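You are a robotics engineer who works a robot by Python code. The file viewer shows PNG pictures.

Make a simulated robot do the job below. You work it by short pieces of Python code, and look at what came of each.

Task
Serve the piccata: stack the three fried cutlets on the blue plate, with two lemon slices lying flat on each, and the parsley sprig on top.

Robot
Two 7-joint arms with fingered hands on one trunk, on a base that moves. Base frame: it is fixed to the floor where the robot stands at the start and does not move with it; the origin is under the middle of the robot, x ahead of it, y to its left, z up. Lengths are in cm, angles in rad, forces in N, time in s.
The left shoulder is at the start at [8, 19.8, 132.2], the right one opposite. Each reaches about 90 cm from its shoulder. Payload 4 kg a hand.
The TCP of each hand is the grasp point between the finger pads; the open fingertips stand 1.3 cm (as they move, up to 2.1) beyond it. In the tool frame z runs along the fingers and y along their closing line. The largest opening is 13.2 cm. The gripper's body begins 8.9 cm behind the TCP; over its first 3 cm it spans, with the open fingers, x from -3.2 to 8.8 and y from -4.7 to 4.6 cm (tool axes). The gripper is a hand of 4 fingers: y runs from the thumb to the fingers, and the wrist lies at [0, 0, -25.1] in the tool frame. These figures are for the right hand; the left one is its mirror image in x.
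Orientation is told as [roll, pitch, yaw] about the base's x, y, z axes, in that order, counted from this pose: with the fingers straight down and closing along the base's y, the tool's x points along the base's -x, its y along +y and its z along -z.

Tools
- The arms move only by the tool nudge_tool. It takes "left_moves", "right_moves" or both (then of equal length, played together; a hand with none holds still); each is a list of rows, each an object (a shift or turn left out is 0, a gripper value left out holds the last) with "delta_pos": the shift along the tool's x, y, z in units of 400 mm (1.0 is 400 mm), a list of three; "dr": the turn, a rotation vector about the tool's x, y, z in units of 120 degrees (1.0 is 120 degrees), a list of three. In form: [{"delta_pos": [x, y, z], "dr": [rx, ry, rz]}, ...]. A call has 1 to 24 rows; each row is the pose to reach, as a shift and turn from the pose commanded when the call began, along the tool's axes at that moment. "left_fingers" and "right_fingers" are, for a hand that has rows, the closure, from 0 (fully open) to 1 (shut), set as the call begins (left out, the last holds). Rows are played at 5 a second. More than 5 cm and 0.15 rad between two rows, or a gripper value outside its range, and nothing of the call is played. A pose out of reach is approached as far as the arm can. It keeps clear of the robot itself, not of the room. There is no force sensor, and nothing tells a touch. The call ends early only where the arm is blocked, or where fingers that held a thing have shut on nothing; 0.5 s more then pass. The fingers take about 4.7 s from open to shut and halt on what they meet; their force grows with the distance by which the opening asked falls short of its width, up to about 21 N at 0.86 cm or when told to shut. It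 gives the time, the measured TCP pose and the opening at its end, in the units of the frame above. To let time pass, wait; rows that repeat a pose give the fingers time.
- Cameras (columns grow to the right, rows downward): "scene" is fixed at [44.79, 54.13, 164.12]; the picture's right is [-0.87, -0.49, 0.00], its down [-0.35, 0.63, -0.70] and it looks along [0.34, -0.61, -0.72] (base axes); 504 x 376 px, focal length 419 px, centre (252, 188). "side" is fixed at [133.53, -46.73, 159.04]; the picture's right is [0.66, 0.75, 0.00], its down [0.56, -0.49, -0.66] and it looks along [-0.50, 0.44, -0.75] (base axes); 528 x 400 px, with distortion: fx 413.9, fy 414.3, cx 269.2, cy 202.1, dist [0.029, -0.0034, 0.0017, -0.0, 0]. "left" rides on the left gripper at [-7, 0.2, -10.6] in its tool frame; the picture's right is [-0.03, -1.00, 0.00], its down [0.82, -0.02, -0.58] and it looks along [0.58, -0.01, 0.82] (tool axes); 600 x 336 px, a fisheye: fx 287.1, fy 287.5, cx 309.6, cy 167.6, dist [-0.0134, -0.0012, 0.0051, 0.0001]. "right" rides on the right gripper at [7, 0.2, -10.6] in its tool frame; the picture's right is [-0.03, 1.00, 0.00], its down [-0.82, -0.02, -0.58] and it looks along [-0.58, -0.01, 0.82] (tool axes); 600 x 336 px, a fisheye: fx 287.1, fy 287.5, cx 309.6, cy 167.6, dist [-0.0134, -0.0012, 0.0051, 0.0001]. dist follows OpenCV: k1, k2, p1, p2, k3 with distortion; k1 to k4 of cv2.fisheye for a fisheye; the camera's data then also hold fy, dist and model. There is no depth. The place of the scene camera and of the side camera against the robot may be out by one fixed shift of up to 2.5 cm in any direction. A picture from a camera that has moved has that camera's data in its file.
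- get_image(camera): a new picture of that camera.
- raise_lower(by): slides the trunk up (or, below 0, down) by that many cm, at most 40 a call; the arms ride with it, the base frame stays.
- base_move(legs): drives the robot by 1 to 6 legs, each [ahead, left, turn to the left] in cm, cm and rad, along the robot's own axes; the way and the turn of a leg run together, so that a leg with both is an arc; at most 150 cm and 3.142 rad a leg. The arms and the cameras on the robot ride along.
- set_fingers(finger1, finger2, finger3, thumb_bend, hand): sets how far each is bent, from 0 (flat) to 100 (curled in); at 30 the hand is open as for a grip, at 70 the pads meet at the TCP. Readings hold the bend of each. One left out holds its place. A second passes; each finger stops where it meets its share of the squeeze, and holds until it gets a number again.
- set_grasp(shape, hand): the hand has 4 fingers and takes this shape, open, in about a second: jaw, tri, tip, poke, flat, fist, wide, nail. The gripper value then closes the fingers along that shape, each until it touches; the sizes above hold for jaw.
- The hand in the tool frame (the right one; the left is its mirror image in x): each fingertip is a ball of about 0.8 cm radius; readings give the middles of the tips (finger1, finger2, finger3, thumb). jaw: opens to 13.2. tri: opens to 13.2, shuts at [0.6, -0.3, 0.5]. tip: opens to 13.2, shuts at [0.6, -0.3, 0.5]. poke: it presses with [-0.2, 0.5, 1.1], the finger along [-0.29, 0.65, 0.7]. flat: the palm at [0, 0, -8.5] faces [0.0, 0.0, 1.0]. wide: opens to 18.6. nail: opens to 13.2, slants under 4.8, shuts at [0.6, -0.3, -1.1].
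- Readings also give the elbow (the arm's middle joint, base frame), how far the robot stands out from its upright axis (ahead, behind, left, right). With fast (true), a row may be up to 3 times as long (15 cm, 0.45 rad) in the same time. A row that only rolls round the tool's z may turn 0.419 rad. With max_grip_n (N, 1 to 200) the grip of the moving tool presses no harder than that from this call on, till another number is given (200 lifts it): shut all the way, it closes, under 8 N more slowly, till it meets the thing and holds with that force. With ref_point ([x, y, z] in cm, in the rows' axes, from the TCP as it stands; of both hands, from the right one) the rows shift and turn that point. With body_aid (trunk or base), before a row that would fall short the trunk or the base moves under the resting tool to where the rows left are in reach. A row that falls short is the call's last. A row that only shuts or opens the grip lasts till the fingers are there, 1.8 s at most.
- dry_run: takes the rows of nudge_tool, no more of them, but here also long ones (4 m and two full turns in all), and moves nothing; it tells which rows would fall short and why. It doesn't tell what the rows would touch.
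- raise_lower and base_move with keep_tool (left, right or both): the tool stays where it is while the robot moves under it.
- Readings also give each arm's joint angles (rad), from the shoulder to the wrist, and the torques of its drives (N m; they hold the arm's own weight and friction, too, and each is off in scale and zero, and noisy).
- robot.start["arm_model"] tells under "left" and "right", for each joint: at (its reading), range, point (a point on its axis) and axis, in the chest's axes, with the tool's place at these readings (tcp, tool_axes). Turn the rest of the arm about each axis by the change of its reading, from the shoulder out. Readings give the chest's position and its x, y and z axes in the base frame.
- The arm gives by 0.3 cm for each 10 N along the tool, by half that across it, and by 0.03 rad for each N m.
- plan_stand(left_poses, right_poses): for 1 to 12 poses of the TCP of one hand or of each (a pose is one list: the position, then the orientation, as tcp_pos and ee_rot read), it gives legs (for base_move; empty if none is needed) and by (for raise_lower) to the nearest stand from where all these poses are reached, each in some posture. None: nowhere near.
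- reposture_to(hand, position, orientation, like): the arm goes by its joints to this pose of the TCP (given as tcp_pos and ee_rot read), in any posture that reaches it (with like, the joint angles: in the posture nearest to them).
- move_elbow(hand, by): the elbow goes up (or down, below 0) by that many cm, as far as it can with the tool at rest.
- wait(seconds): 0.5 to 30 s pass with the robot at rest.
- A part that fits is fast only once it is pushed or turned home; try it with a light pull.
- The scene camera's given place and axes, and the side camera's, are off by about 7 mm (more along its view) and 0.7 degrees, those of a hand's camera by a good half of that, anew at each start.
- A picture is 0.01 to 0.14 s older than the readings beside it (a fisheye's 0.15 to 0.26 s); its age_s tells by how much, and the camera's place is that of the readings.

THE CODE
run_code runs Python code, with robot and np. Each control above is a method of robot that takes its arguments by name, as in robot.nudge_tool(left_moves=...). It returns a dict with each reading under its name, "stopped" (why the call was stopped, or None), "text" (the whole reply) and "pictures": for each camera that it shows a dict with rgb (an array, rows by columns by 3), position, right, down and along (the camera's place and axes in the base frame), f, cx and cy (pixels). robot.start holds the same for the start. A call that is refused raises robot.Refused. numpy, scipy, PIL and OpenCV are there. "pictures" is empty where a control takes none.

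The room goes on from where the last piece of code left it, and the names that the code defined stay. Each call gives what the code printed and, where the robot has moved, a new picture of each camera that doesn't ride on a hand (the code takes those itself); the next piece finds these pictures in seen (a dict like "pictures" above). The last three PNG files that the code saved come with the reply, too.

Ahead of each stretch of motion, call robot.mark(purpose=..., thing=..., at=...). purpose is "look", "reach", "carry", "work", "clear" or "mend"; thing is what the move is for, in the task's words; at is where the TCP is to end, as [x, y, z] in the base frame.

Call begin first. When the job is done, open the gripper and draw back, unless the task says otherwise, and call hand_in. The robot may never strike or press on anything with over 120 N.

Request:
begin()

```text
The code runs in /workdir/runs/start0.
time: 0.0
left_tcp_pos: [41.43, 19.91, 98.49]
left_ee_rot: [0.001, -0.003, 0.0]
left_width: 13.2
left_shape: jaw
left_bend: [30.0, 30.0, 30.0, 30.0]
left_fingertips: [[-1.85, 7.39, 0.53], [1.83, 7.36, 0.49], [1.84, -7.43, 0.42], [-1.8, -7.46, 0.49]]
left_joint angles: [0.007, -0.724, 1.662, 1.126, 1.847, 2.861, -2.873]
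left_joint torques: [-0.6, 6.64, 12.68, 5.74, -0.21, -0.1, 0.0]
left_elbow: [12.41, 19.83, 112.44]
right_tcp_pos: [43.9, -13.82, 98.67]
right_ee_rot: [-0.002, 0.002, -0.001]
right_width: 13.2
right_shape: jaw
right_bend: [30.0, 30.0, 30.0, 30.0]
right_fingertips: [[1.73, 7.48, 0.49], [-1.76, 7.32, 0.51], [-1.78, -7.4, 0.58], [1.81, -7.48, 0.52]]
right_joint angles: [-0.164, -0.557, 1.607, 1.011, 1.847, 2.861, 0.442]
right_joint torques: [2.03, 7.92, 10.76, 6.4, 0.1, -0.15, 0.11]
right_elbow: [15.44, -18.63, 112.66]
trunk travel left (down, up): [-73.1, 10.9]
robot x, y, heading: [-0.17, 0.05, 0.0]
stands out: [50.8, 27.5, 28.3, 27.6]
chest position: [0.27, 0.02, 132.08]
chest axes: [[1.0, 0.0, -0.0014], [0.0, 1.0, -0.0001], [0.0014, 0.0001, 1.0]]
at 0 s; pictures: scene, side
```

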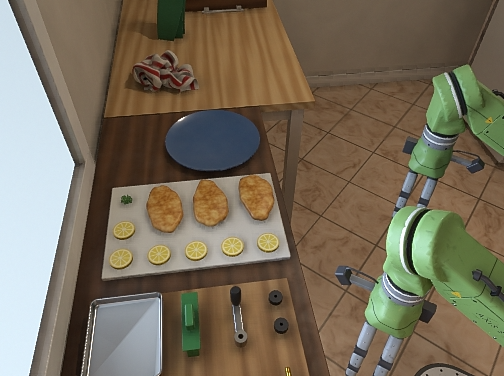

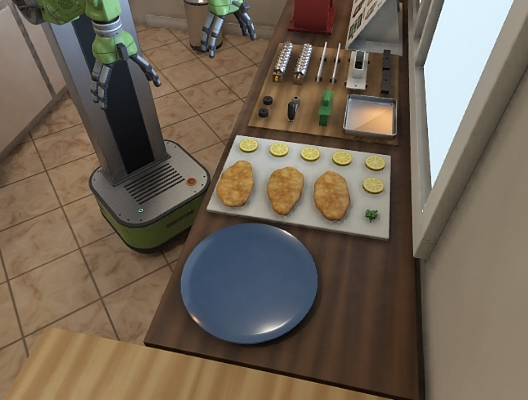

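```python
import cv2, json
from PIL import Image
S=robot.start
print([k for k in S.keys()])
print(S['arm_model'])
for k,p in S['pictures'].items():
    print(k,{a:b for a,b in p.items() if a!='rgb'})
def up(rgb,box=None,s=3,name='a.png'):
    im=Image.fromarray(np.asarray(rgb).astype(np.uint8))
    if box: im=im.crop(box)
    im=im.resize((im.width*s,im.height*s),Image.BICUBIC); im.save(name)
up(S['pictures']['scene']['rgb'],(80,90,320,300),5,'a.png')
up(S['pictures']['side']['rgb'],(160,120,420,360),5,'b.png')
r=robot.get_image(camera='right')
print(r.keys())
p=r['pictures']['right']
print({a:b for a,b in p.items() if a!='rgb'})
up(p['rgb'],None,2,'c.png')
```

```text
['stopped', 'text', 'time', 'left_tcp_pos', 'left_ee_rot', 'left_width', 'left_shape', 'left_bend', 'left_fingertips', 'left_joint angles', 'left_joint torques', 'left_elbow', 'right_tcp_pos', 'right_ee_rot', 'right_width', 'right_shape', 'right_bend', 'right_fingertips', 'right_joint angles', 'right_joint torques', 'right_elbow', 'trunk travel left (down, up)', 'robot x, y, heading', 'stands out', 'chest position', 'chest axes', 'pictures', 'arm_model']
{'left': {'at': [0.00698, -0.72396, 1.66103, 1.12626, 1.84673, 2.86007, -2.87264], 'range': [[-1.8675, 1.8675], [-1.15192, 2.16421], [-0.45379, 1.65806], [0.03491, 2.56563], [-2.86234, 2.86234], [-2.86234, 2.86234], [-3.00197, 3.00197]], 'point': [[7.8, 19.74, 10.03], [7.81, 19.74, 0.03], [-3.29, 19.66, -12.57], [12.38, 19.77, -19.59], [22.69, 19.84, -18.13], [40.95, 19.97, -8.3], [40.99, 19.97, -15.3]], 'axis': [[-0.0014, -0.0001, 1.0], [0.0071, -1.0, -0.0001], [0.0071, -1.0, -0.0001], [0.0071, -1.0, -0.0001], [-0.8805, -0.0062, -0.4741], [-0.837, 0.23, 0.4965], [-0.0045, -0.0002, 1.0]], 'slides': [False, False, False, False, False, False, False], 'tcp':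 [41.07, 19.98, -33.43], 'tool_axes': [[-1.0, 0.0, -0.0045], [0.0, 1.0, 0.0002], [0.0045, 0.0002, -1.0]]}, 'right': {'at': [-0.16476, -0.55641, 1.60727, 1.00985, 1.84673, 2.86025, 0.4407], 'range': [[-1.8675, 1.8675], [-1.15192, 2.16421], [-0.45379, 1.65806], [0.03491, 2.56563], [-2.86234, 2.86234], [-2.86234, 2.86234], [-3.00197, 3.00197]], 'point': [[7.8, -19.77, 10.03], [7.81, -19.77, 0.02], [-0.92, -21.22, -14.25], [15.23, -18.54, -19.44], [25.4, -16.85, -18.01], [43.45, -13.84, -8.22], [43.46, -13.84, -15.22]], 'axis': [[0.0014, 0.0001, -1.0], [0.164, -0.9865, 0.0001], [0.164, -0.9865, 0.0001], [0.164, -0.9865, 0.0001], [0.8697, 0.1447, 0.4719], [0.7842, 0.3695, -0.4986], [0.0019, 0.0002, -1.0]], 'slides': [False, False, False, False, False, False, False], 'tcp': [43.5, -13.84, -33.36], 'tool_axes': [[-1.0, 0.0, -0.0019], [0.0, 1.0, 0.0002], [0.0019, 0.0002, -1.0]]}}
scene {'position': array([ 44.79,  54.13, 164.12]), 'right': array([-0.8737, -0.4865,  0.    ]), 'down': array([-0.3484,  0.6257, -0.698 ]), 'along': array([ 0.3396, -0.6098, -0.7161]), 'f': 419.2, 'cx': 252.0, 'cy': 188.0, 'age_s': 0.042}
right {'position': array([ 36.8 , -13.55, 109.08]), 'right': array([ 2.550e-02,  9.997e-01, -1.000e-04]), 'down': array([ 0.8175, -0.0208,  0.5756]), 'along': array([ 0.5754, -0.0147, -0.8177]), 'f': 287.1, 'cx': 309.6, 'cy': 167.6, 'fy': 287.5, 'dist': array([-0.0134, -0.0012,  0.0051,  0.0001]), 'model': 'fisheye', 'age_s': 0.245}
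left {'position': array([ 48.34,  20.26, 109.18]), 'right': array([ 0.0256, -0.9997, -0.0017]), 'down': array([-0.8166, -0.022 ,  0.5768]), 'along': array([-0.5766, -0.0134, -0.817 ]), 'f': 287.1, 'cx': 309.6, 'cy': 167.6, 'fy': 287.5, 'dist': array([-0.0134, -0.0012,  0.0051,  0.0001]), 'model': 'fisheye', 'age_s': 0.175}
side {'position': array([133.53, -46.73, 159.04]), 'right': array([0.6594, 0.7518, 0.    ]), 'down': array([ 0.5627, -0.4936, -0.6631]), 'along': array([-0.4985,  0.4372, -0.7486]), 'f': 413.9, 'cx': 269.2, 'cy': 202.1, 'fy': 414.3, 'dist': array([ 0.029 , -0.0034,  0.0017, -0.    ,  0.    ]), 'model': 'radial', 'age_s': 0.039}
dict_keys(['stopped', 'text', 'taken', 'pictures'])
{'position': array([ 36.8 , -13.55, 109.08]), 'right': array([ 2.550e-02,  9.997e-01, -1.000e-04]), 'down': array([ 0.8175, -0.0208,  0.5756]), 'along': array([ 0.5754, -0.0147, -0.8177]), 'f': 287.1, 'cx': 309.6, 'cy': 167.6, 'fy': 287.5, 'dist': array([-0.0134, -0.0012,  0.0051,  0.0001]), 'model': 'fisheye', 'age_s': 0.245}
at 0 s; pictures: a.png, b.png, c.png
```

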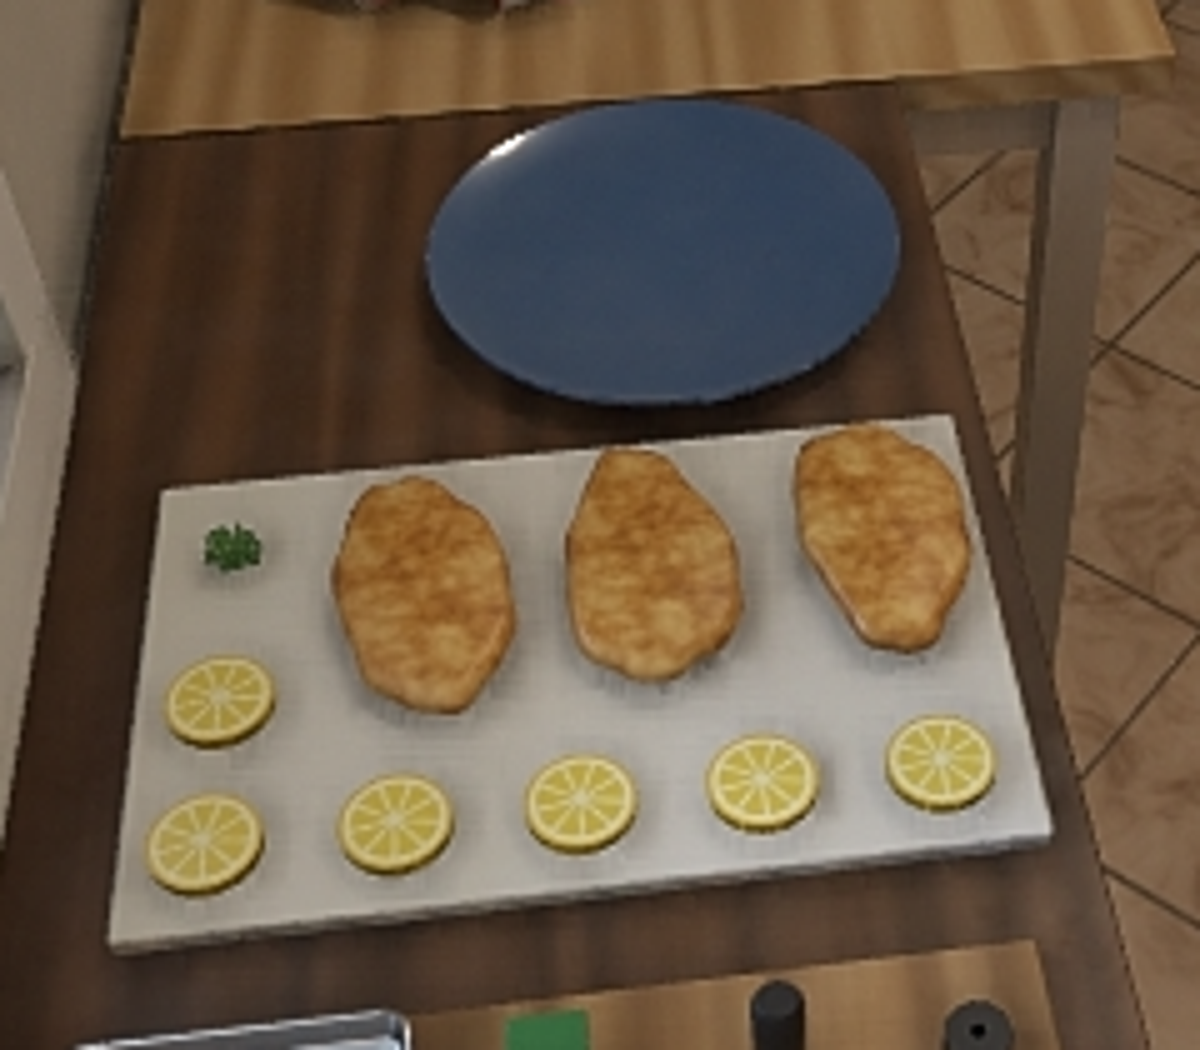

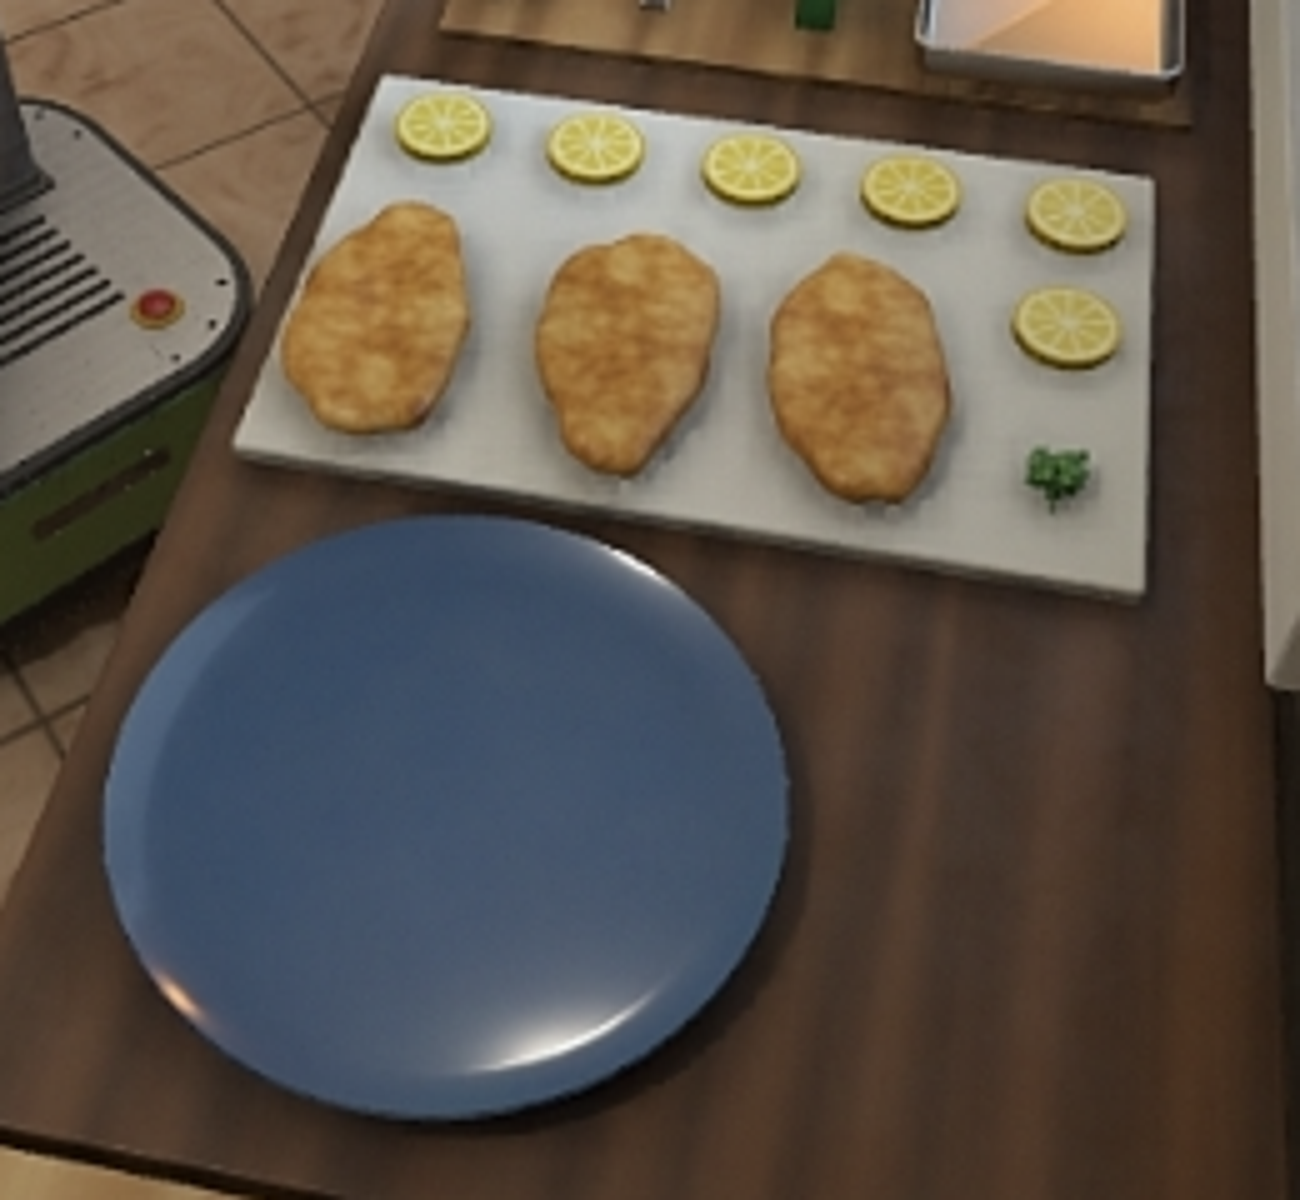

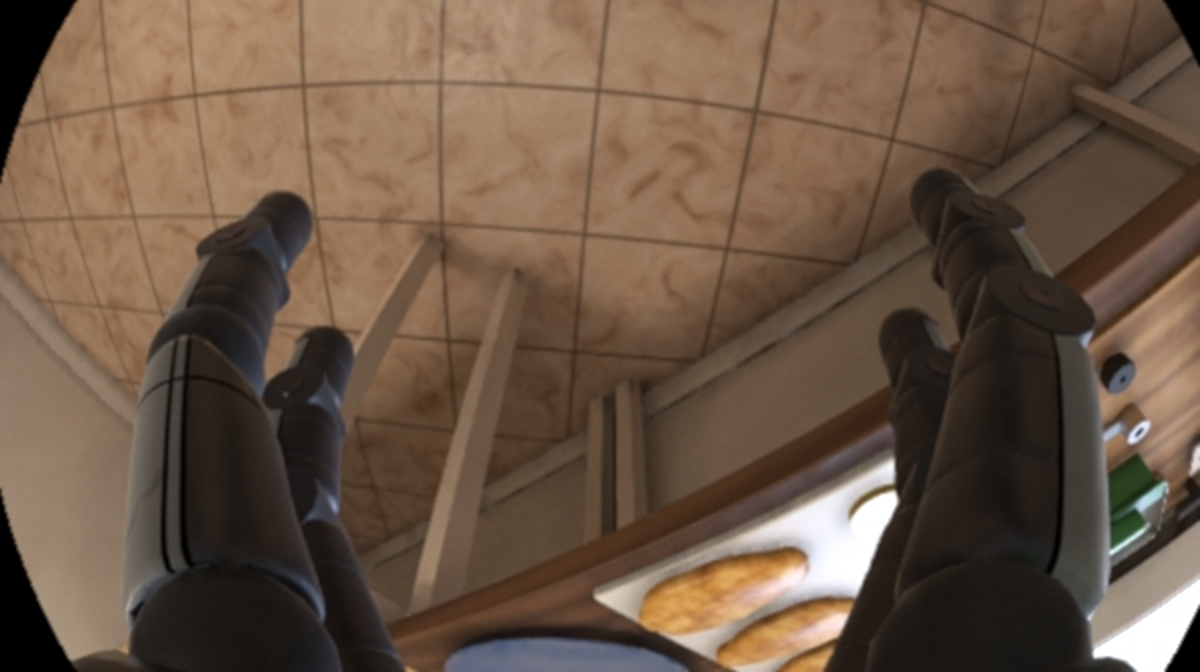

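```python
from scipy.spatial.transform import Rotation as Rot
from scipy.optimize import least_squares
np.set_printoptions(precision=2,suppress=True,linewidth=150)
def Kof(p): return np.array([[p['f'],0,p['cx']],[0,p.get('fy',p['f']),p['cy']],[0,0,1.]])
def Rof(p): return np.array([p['right'],p['down'],p['along']],float)
def ray(p,uv):
    uv=np.array(uv,float).reshape(-1,1,2); K=Kof(p)
    m=p.get('model')
    if m=='fisheye': n=cv2.fisheye.undistortPoints(uv,K,np.array(p['dist'],float))
    elif m: n=cv2.undistortPoints(uv,K,np.array(p['dist'],float))
    else: n=cv2.undistortPoints(uv,K,None)
    n=np.c_[n.reshape(-1,2),np.ones(len(uv))]
    d=n@Rof(p); d/=np.linalg.norm(d,axis=1)[:,None]
    return d
def proj(p,X):
    X=np.array(X,float).reshape(-1,3); c=(X-p['position'])@Rof(p).T; K=Kof(p); m=p.get('model')
    if m=='fisheye': uv,_=cv2.fisheye.projectPoints(c.reshape(-1,1,3),np.zeros(3),np.zeros(3),K,np.array(p['dist'],float))
    else: uv,_=cv2.projectPoints(c.reshape(-1,1,3),np.zeros(3),np.zeros(3),K,np.array(p['dist'],float) if m else None)
    return uv.reshape(-1,2)
def onz(p,uv,z):
    d=ray(p,uv); o=np.array(p['position']); return (o+d*((z-o[2])/d[:,2])[:,None])
def tri(obs):
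    A=np.zeros((3,3));b=np.zeros(3);L=[]
    for p,uv in obs:
        d=ray(p,uv)[0];M=np.eye(3)-np.outer(d,d);A+=M;b+=M@p['position'];L.append((M,p['position']))
    X=np.linalg.solve(A,b);return X,[round(float(np.linalg.norm(M@(X-o))),2) for M,o in L]
sc=S['pictures']['scene'];sd=S['pictures']['side'];rc0=p
A=lambda x,y:(80+x/5-.5,90+y/5-.5)
B=lambda x,y:(160+x/5-.5,120+y/5-.5)
pts={'L1':(A(941,759),B(443,124)),'L2':(A(763,779),B(595,145)),'L3':(A(581,800),B(751,167)),'L4':(A(395,820),B(911,189)),'L5':(A(205,841),B(1076,212)),'L6':(A(220,698),B(1067,324)),
'par':(A(233,547),B(1058,473)),
'bA':(A(1052,832),B(383,75)),'bB':(A(110,941),B(1154,179)),'bC':(A(162,492),B(1143,594)),'bD':(A(950,415),B(234,445)),
'C1':(A(882,532),B(375,315)),'C2':(A(652,560),B(627,348)),'C3':(A(424,590),B(860,374)),'plate':(A(664,250),B(447,810))}
P={}
for k,(a,b) in pts.items():
    P[k],e=tri([(sc,a),(sd,b)]);print(k,P[k],e)
print(tri([(sc,pts['bD'][0]),(sd,pts['bD'][1]),(rc0,(297,296))]), proj(rc0,P['bD']),proj(rc0,P['C1']))
```

```text
L1 [68.99  3.03 89.43] [0.26, 0.26]
L2 [75.3   7.82 89.43] [0.26, 0.26]
L3 [81.65 12.64 89.4 ] [0.25, 0.25]
L4 [88.04 17.45 89.42] [0.25, 0.25]
L5 [94.47 22.29 89.41] [0.24, 0.24]
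L6 [99.12 15.98 89.44] [0.27, 0.27]
par [104.74   8.53  89.54] [0.3, 0.3]
bA [63.18  3.66 88.71] [0.28, 0.28]
bB [95.06 27.79 88.71] [0.18, 0.18]
bC [111.02   6.79  88.66] [0.37, 0.37]
bD [ 79.14 -17.39  88.78] [0.25, 0.25]
C1 [77.72 -7.93 89.52] [0.5, 0.5]
C2 [86.72 -0.64 89.48] [0.17, 0.17]
C3 [95.01  6.27 89.55] [0.25, 0.25]
plate [ 99.67 -21.86  88.47] [0.32, 0.32]
(array([ 78.44, -17.08,  87.4 ]), [1.49, 0.48, 1.49]) [[292.07 313.87]] [[353.32 312.6 ]]
at 0 s; pictures: none, as the robot has not moved
```

```python
R0=np.diag([-1.,1,-1])
def Rtool(rpy): return Rot.from_euler('xyz',rpy).as_matrix()@R0
def tips(r,h): return np.array(r[h+'_tcp_pos'])+np.array(r[h+'_fingertips'])@Rtool(r[h+'_ee_rot']).T
from PIL import ImageDraw
def show(p,box=None,s=3,name='a.png',X=None,uv=None,gain=1.0):
    im=Image.fromarray(np.clip(np.asarray(p['rgb']).astype(float)*gain,0,255).astype(np.uint8))
    if box is None: box=(0,0,im.width,im.height)
    box=tuple(int(b) for b in box)
    im=im.crop(box); im=im.resize((im.width*s,im.height*s),Image.BICUBIC); d=ImageDraw.Draw(im)
    U=[]
    if X is not None: U+=list(proj(p,X))
    if uv is not None: U+=list(uv)
    for u,v in U:
        x=(u+.5-box[0])*s;y=(v+.5-box[1])*s; d.ellipse((x-2,y-2,x+2,y+2),fill=(255,0,0))
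    if name: im.save(name)
    return im
T=np.r_[tips(S,'left'),tips(S,'right')]
print(T,proj(sd,T),proj(sc,T))
show(sd,(60,0,280,130),6,'a.png',T,gain=1.4)
show(sc,(320,110,504,376),5,'b.png',T,gain=1.4)
show(S['pictures']['left'],None,2,'c.png',T[:4])
```

```text
[[ 43.28  27.3   97.97]
 [ 39.6   27.27  98.  ]
 [ 39.59  12.48  98.06]
 [ 43.23  12.45  98.  ]
 [ 42.18  -6.34  98.17]
 [ 45.67  -6.5   98.14]
 [ 45.67 -21.22  98.1 ]
 [ 42.08 -21.3   98.17]] [[256.2   44.1 ]
 [248.24  39.44]
 [208.08  56.  ]
 [215.63  61.29]
 [155.13  83.8 ]
 [161.72  89.87]
 [108.92 112.75]
 [101.65 105.95]] [[347.29 386.33]
 [371.07 398.75]
 [398.58 317.19]
 [377.57 307.64]
 [411.7  233.89]
 [394.51 226.73]
 [412.86 181.84]
 [429.4  187.01]]
at 0 s; pictures: a.png, b.png, c.png
```

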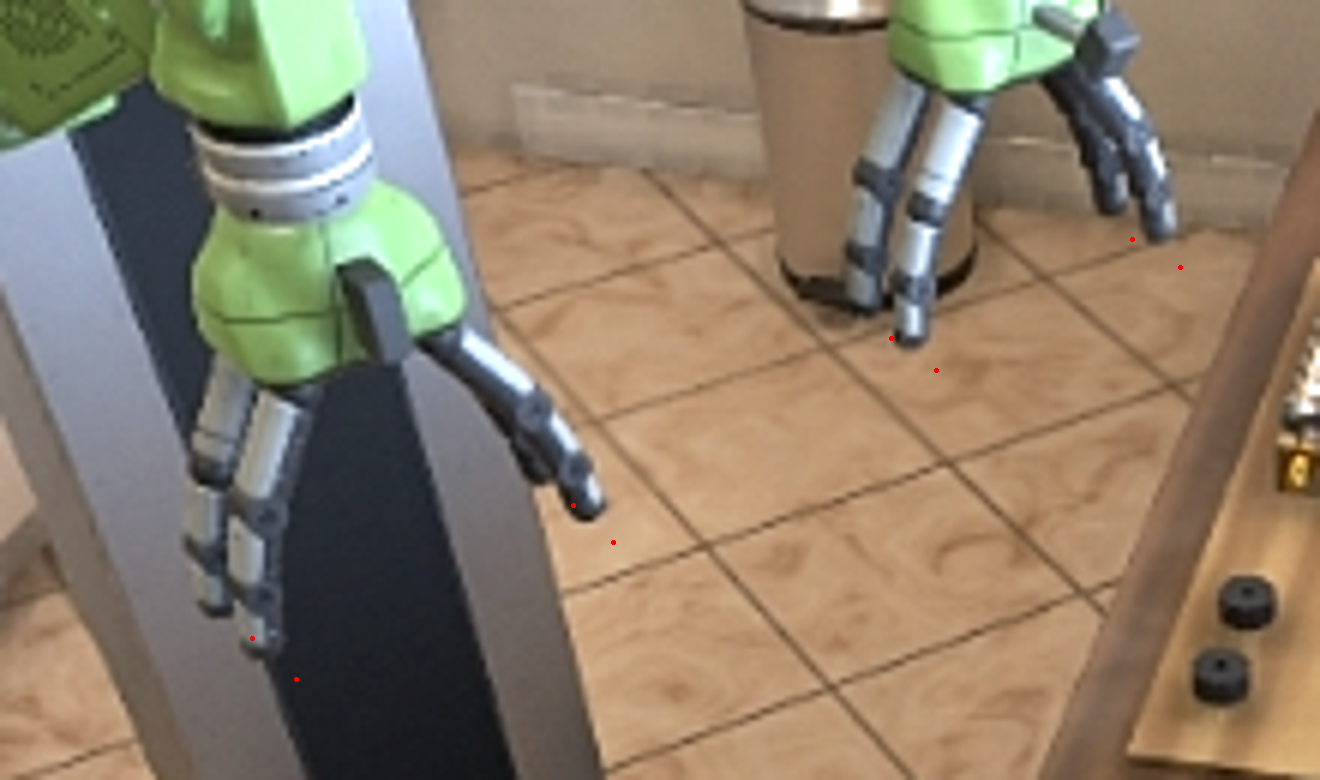

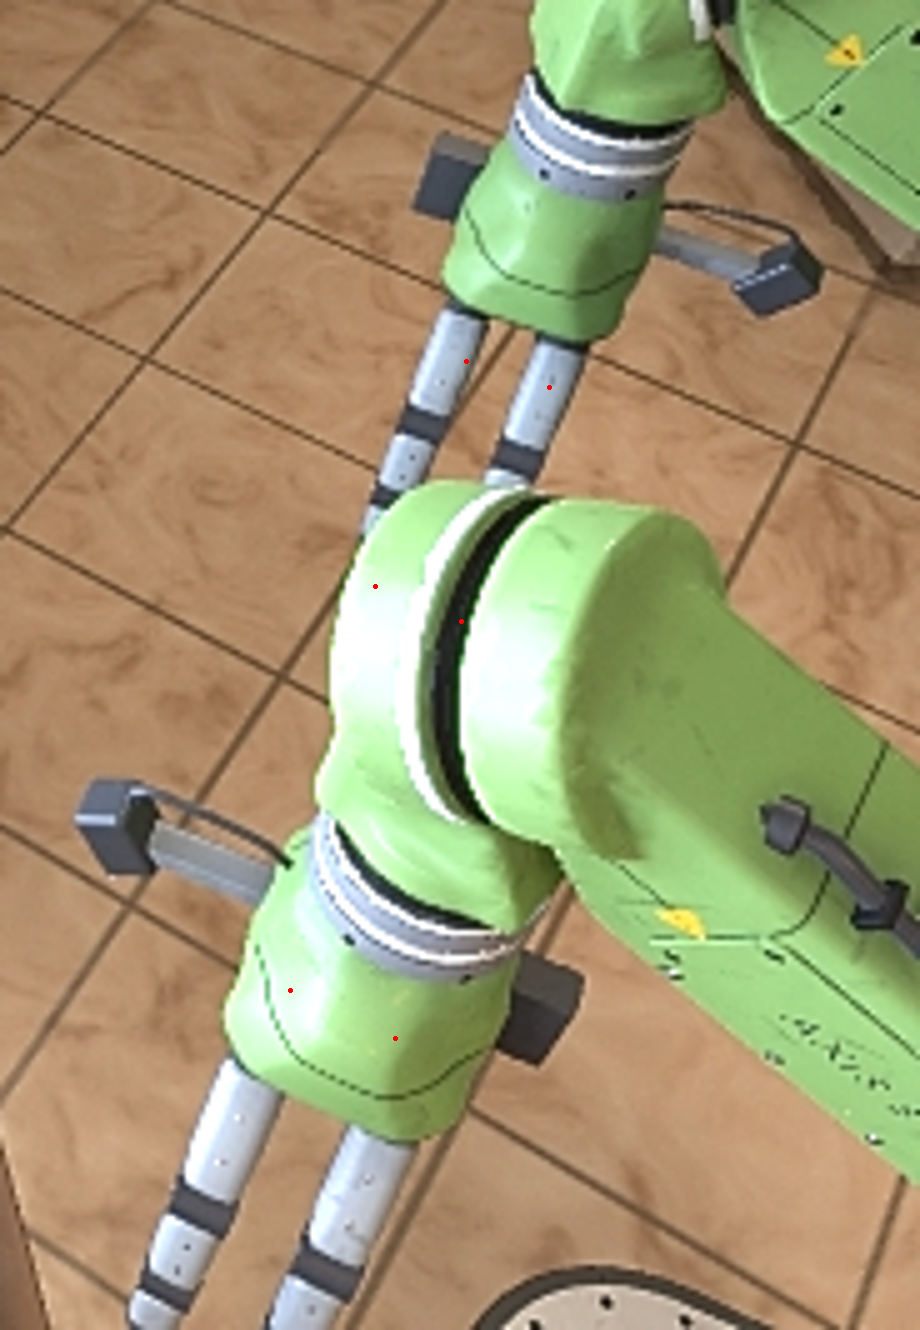

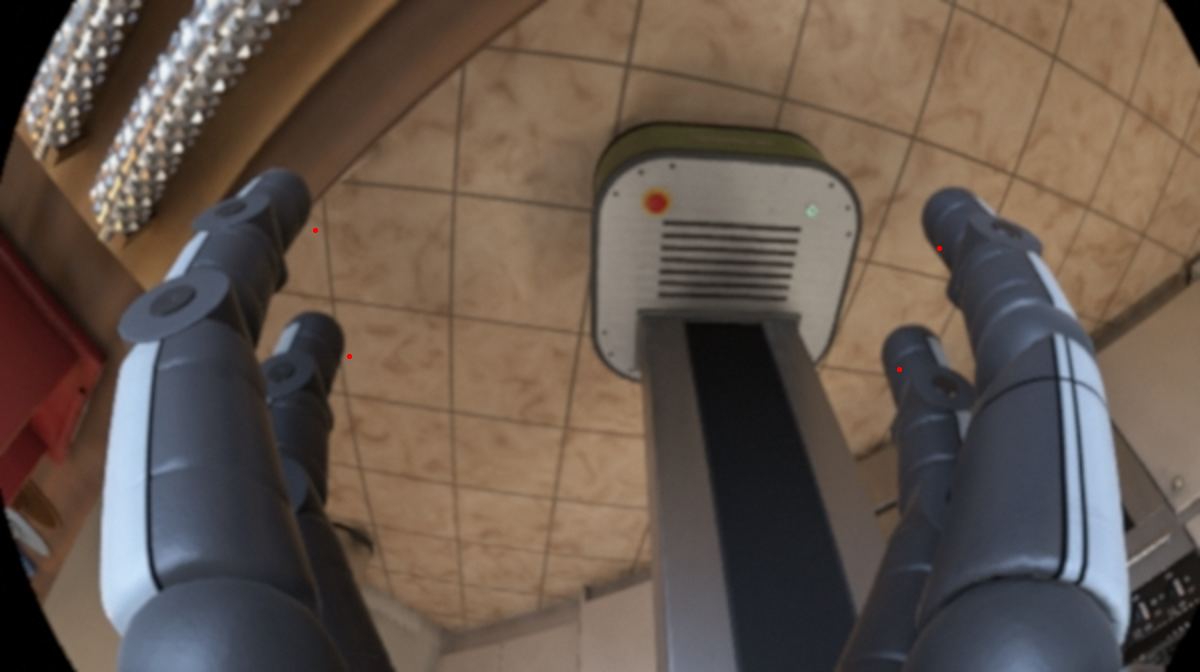

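```python
show(rc0,(80,60,540,230),3,'a.png',T[4:],gain=2.0)
show(rc0,(200,180,600,336),4,'b.png',None,gain=1.0)
show(sd,(300,0,528,400),3,'c.png')
```

```text
at 0 s; pictures: a.png, b.png, c.png
```

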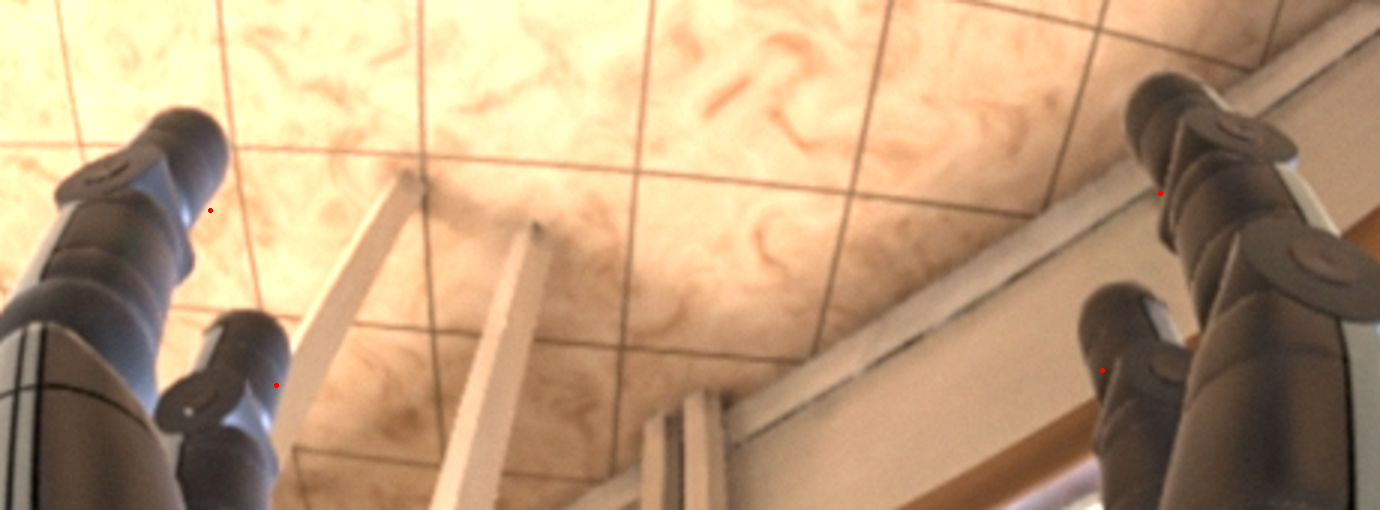

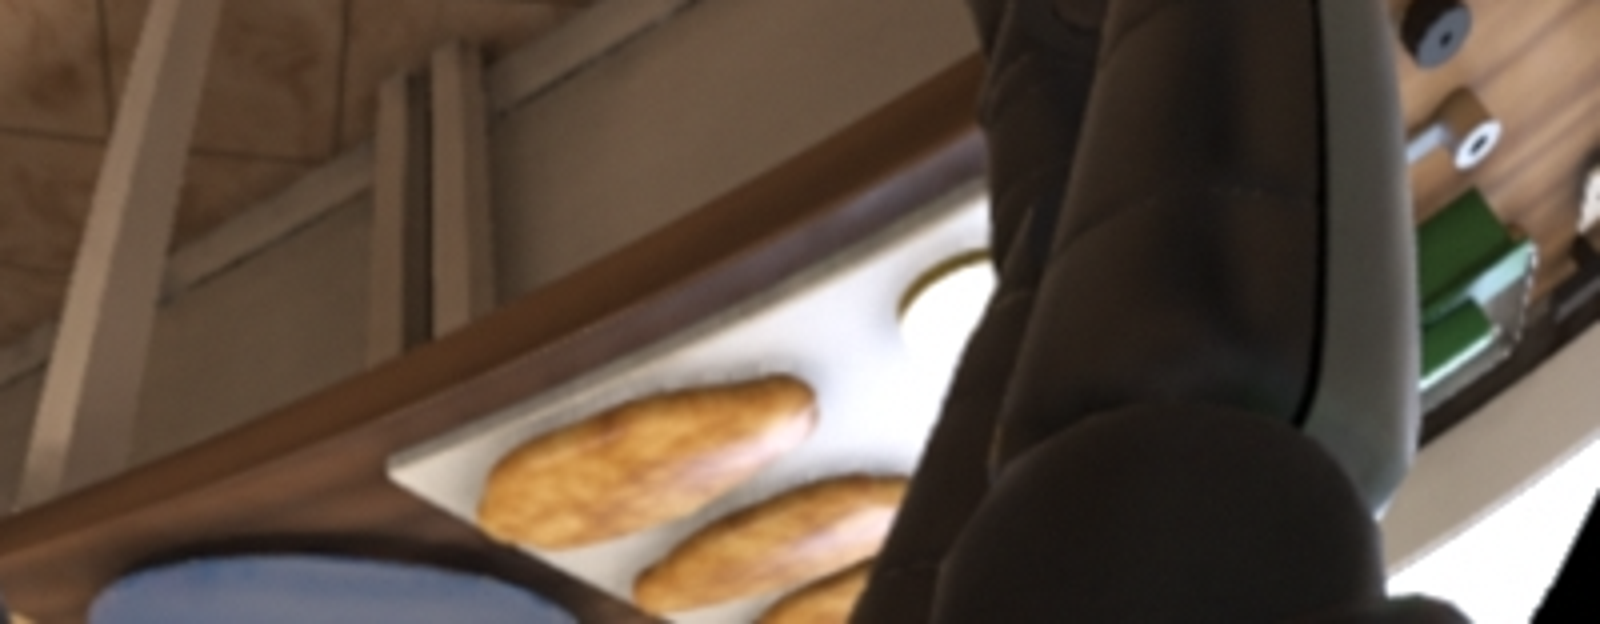

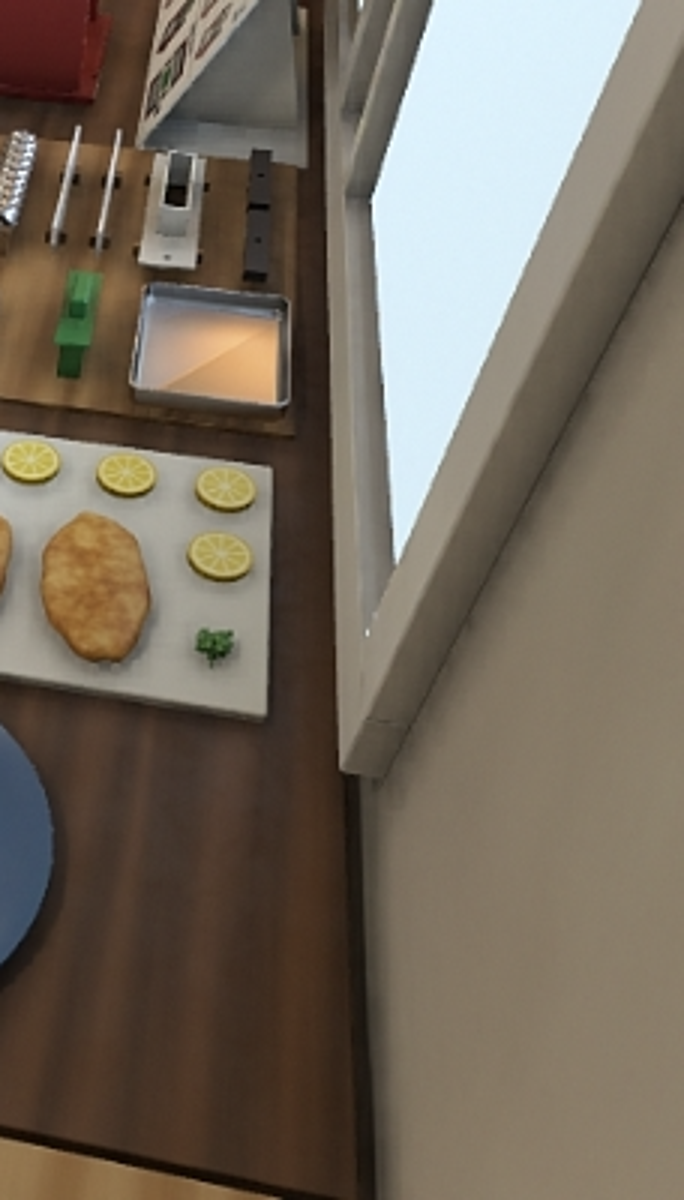

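```python
def ortho(p,c,half,z,res=20,ang=0):
    # top view: image up = direction ang, image left = 90deg left of it
    n=int(2*half*res); g=(np.arange(n)-n/2+.5)/res
    e1=np.array([np.cos(ang),np.sin(ang)]);e2=np.array([np.sin(ang),-np.cos(ang)])
    Xg=np.array(c[:2])+(-g)[:,None,None]*e1+g[None,:,None]*e2
    X=np.c_[Xg.reshape(-1,2),np.full(n*n,z)]
    uv=fproj(p,X).reshape(n,n,2).astype(np.float32)
    return cv2.remap(np.asarray(p['rgb']).astype(np.uint8),uv[...,0],uv[...,1],cv2.INTER_CUBIC)
def fproj(p,X):
    X=np.array(X,float).reshape(-1,3); c=(X-p['position'])@Rof(p).T; m=p.get('model')
    if m=='fisheye':
        r=np.hypot(c[:,0],c[:,1])+1e-12; th=np.arctan2(r,c[:,2]);k=p['dist']
        td=th*(1+k[0]*th**2+k[1]*th**4+k[2]*th**6+k[3]*th**8); x=c[:,0]/r*td;y=c[:,1]/r*td
    else:
        z=np.maximum(c[:,2],1e-3);x=c[:,0]/z;y=c[:,1]/z
        if m:
            k1,k2,p1,p2,k3=p['dist'];r2=np.minimum(x*x+y*y,3);f=1+k1*r2+k2*r2**2+k3*r2**3
            x,y=x*f+2*p1*x*y+p2*(r2+2*x*x),y*f+p1*(r2+2*y*y)+2*p2*x*y
    return np.c_[p['f']*x+p['cx'],p.get('fy',p['f'])*y+p['cy']]
proj=fproj
lc0=S['pictures']['left']
ims=[ortho(q,(50,-10),120,0,2.8) for q in (rc0,lc0,sd,sc)]
Image.fromarray(np.vstack([np.hstack(ims[:2]),np.hstack(ims[2:])])).save('a.png')
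```

```text
at 0 s; pictures: a.png
```

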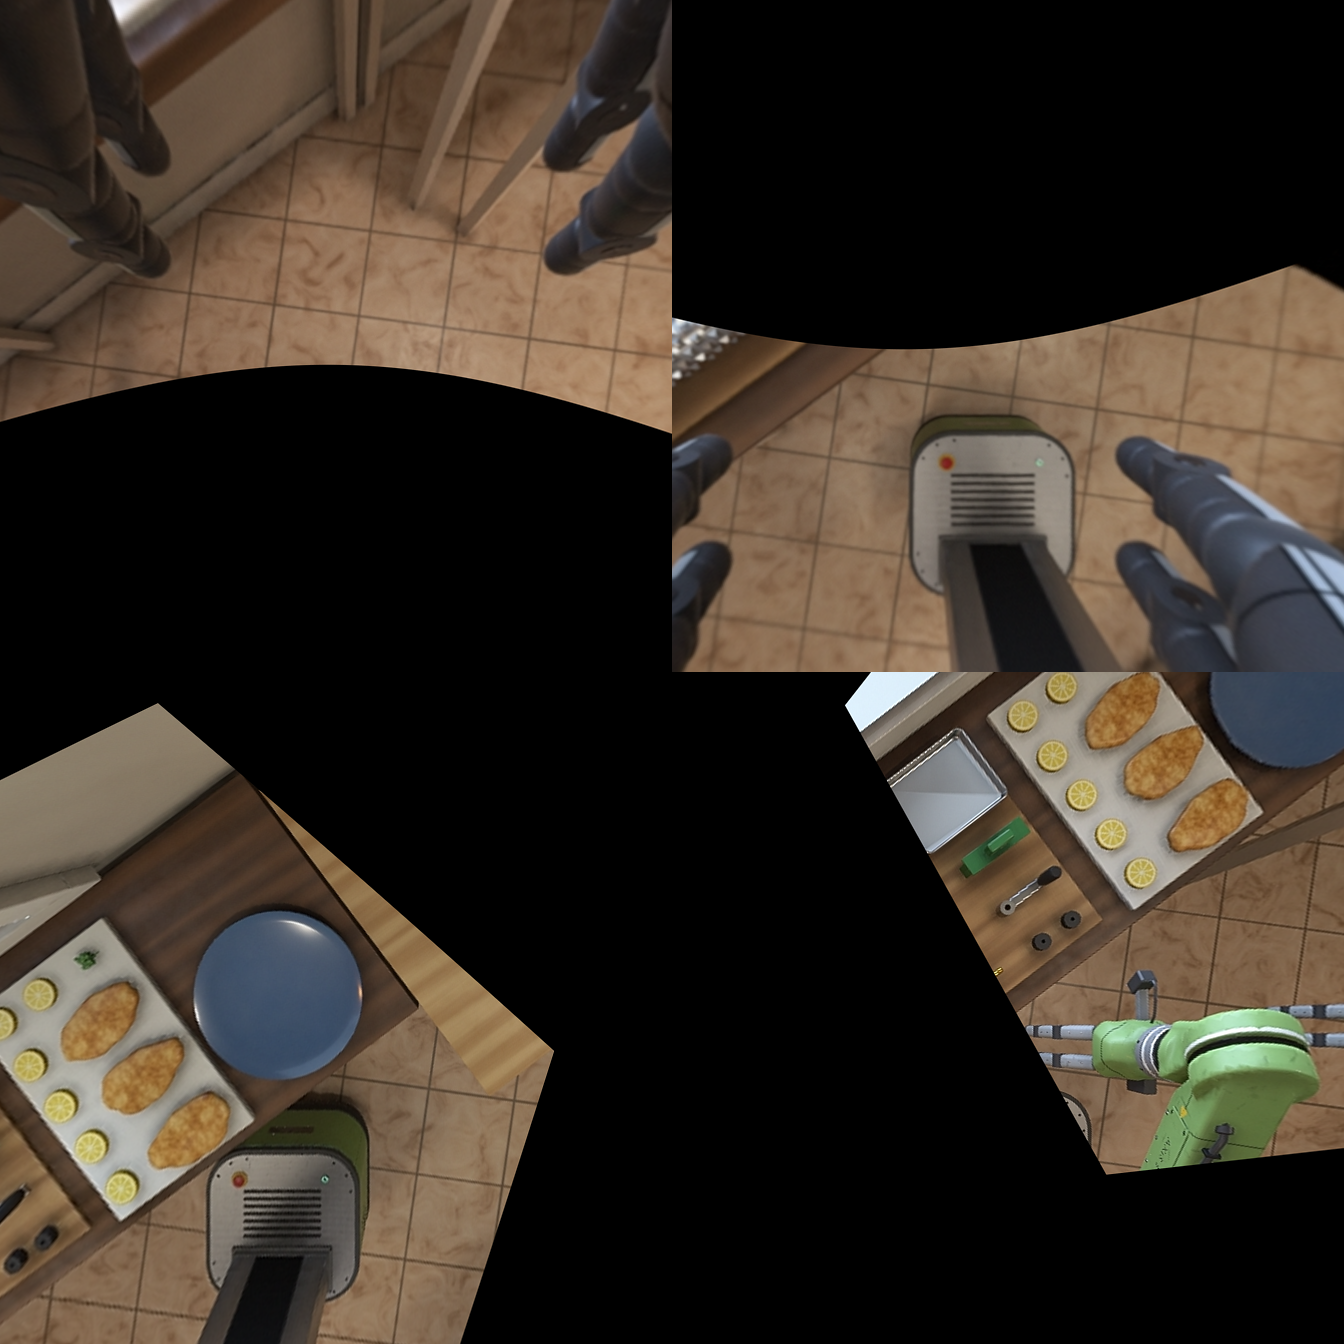

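```python
U=np.array([0.7973,0.6035,0]);V=np.array([0.6035,-0.7973,0]);ANG=np.arctan2(U[1],U[0])
def uvz(X): X=np.array(X); return np.stack([X@U,X@V,X[...,2]],-1)
def xyz(u,v,z): return u*U+v*V+np.array([0,0,z])
def adj(p,dp,dr):
    q=dict(p);R=Rot.from_rotvec(dr).as_matrix()
    q['position']=np.array(p['position'])+dp
    for k in('right','down','along'): q[k]=R@np.array(p[k])
    return q
s6=lambda x,y:(60+x/6-.5,y/6-.5)
tipobs={0:s6(1158,225),1:s6(1111,198),2:s6(866,296),3:s6(910,330),5:s6(586,502),6:s6(259,640),7:s6(215,597)}
com=[(k,[(0,a),(1,b)]) for k,(a,b) in pts.items() if k[0] in 'Lb']
com[-1][1].append((2,(200+390/4-.5,180+470/4-.5)))
com.append(('crank',[(0,(240.5,337.5)),(2,(200+1478/4-.5,180+144/4-.5))]))
com.append(('knob',[(0,(281,325)),(1,(267.5,99)),(2,(200+1445/4-.5,180+38/4-.5))]))
def res(x):
    c=[adj(sc,x[:3]+x[3:6],x[6:9]),adj(sd,x[:3]+x[9:12],x[12:15]),adj(rc0,x[15:18],x[18:21])]
    r=list(x[:3]/1.5)+list(x[3:6]/.45)+list(x[6:9]/.008)+list(x[9:12]/.45)+list(x[12:15]/.008)+list(x[15:18]/.3)+list(x[18:21]/.005)
    for i,uv in tipobs.items(): r+=list((proj(c[1],T[i])[0]-uv)/1.2)
    for k,ob in com:
        X,_=tri([(c[i],uv) for i,uv in ob])
        for i,uv in ob: r+=list((proj(c[i],X)[0]-uv)/(.4 if k[0] in 'Lb' else 1))
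    return np.array(r)
o=least_squares(res,np.zeros(21));x=o.x;print(x,o.cost,o.fun[21:35])
sc1=adj(sc,x[:3]+x[3:6],x[6:9]);sd1=adj(sd,x[:3]+x[9:12],x[12:15]);X0=x.copy()
for k,(a,b) in pts.items():
    P[k],e=tri([(sc1,a),(sd1,b)]);print(k,P[k],uvz(P[k]),e)
for k,a,b in [('win',(95,161.6),(413.7,256)),('crankh',(235.5,290),(290,115)),('green',(190,308),(325,113))]:
    X,e=tri([(sc1,a),(sd1,b)]);print(k,uvz(X),e)
zb=P['bA'][2]
print(uvz(onz(sd1,[(144,342),(423,398),(280,20)],zb-1.2)))
ims=[ortho(q,xyz(73,62,0),32,zb+.7,12,ANG) for q in (sd1,sc1)]
Image.fromarray(np.hstack(ims)).save('a.png')
show(sc,(0,60,200,376),4,'b.png',gain=1.3)
```

```text
[-0.25  1.06 -1.29 -0.18  0.28 -0.02  0.01  0.   -0.01  0.16 -0.18 -0.1  -0.   -0.01 -0.    0.37  0.15 -0.23 -0.   -0.    0.  ] 5.686295293617683 [ 0.54  0.16  0.36 -0.01  0.28  0.25  0.53 -0.01 -0.36  0.08  0.07  0.14  0.06  0.38]
L1 [68.43  4.16 86.65] [57.07 37.98 86.65] [0.0, 0.0]
L2 [74.86  8.98 86.68] [65.1  38.02 86.68] [0.0, 0.0]
L3 [81.32 13.82 86.68] [73.17 38.06 86.68] [0.0, 0.0]
L4 [87.81 18.65 86.73] [81.27 38.13 86.73] [0.01, 0.01]
L5 [94.35 23.51 86.76] [89.41 38.19 86.76] [0.0, 0.0]
L6 [98.99 17.14 86.8 ] [89.27 46.08 86.8 ] [0.0, 0.0]
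par [104.61   9.62  86.91] [89.21 55.46 86.91] [0.0, 0.0]
bA [62.55  4.81 85.89] [52.78 33.92 85.89] [0.01, 0.01]
bB [94.98 29.05 86.05] [93.26 34.16 86.05] [0.04, 0.04]
bC [110.94   7.86  86.01] [93.2  60.68 86.01] [0.05, 0.05]
bD [ 78.52 -16.44  85.95] [52.68 60.49 85.95] [0.03, 0.03]
C1 [77.17 -6.89 86.74] [57.37 52.06 86.74] [0.23, 0.23]
C2 [86.33  0.44 86.76] [69.1  51.75 86.76] [0.12, 0.12]
C3 [94.77  7.38 86.88] [80.01 51.31 86.88] [0.04, 0.04]
plate [ 99.26 -21.    85.62] [66.47 76.64 85.62] [0.0, 0.0]
win [97.21 67.04 89.83] [0.09, 0.09]
crankh [65.85 25.83 88.33] [0.1, 0.1]
green [75.04 23.18 88.42] [0.14, 0.14]
[[ 50.7   91.83  84.69]
 [ 99.38  91.37  84.69]
 [ 51.8  -35.53  84.69]]
at 0 s; pictures: a.png, b.png
```

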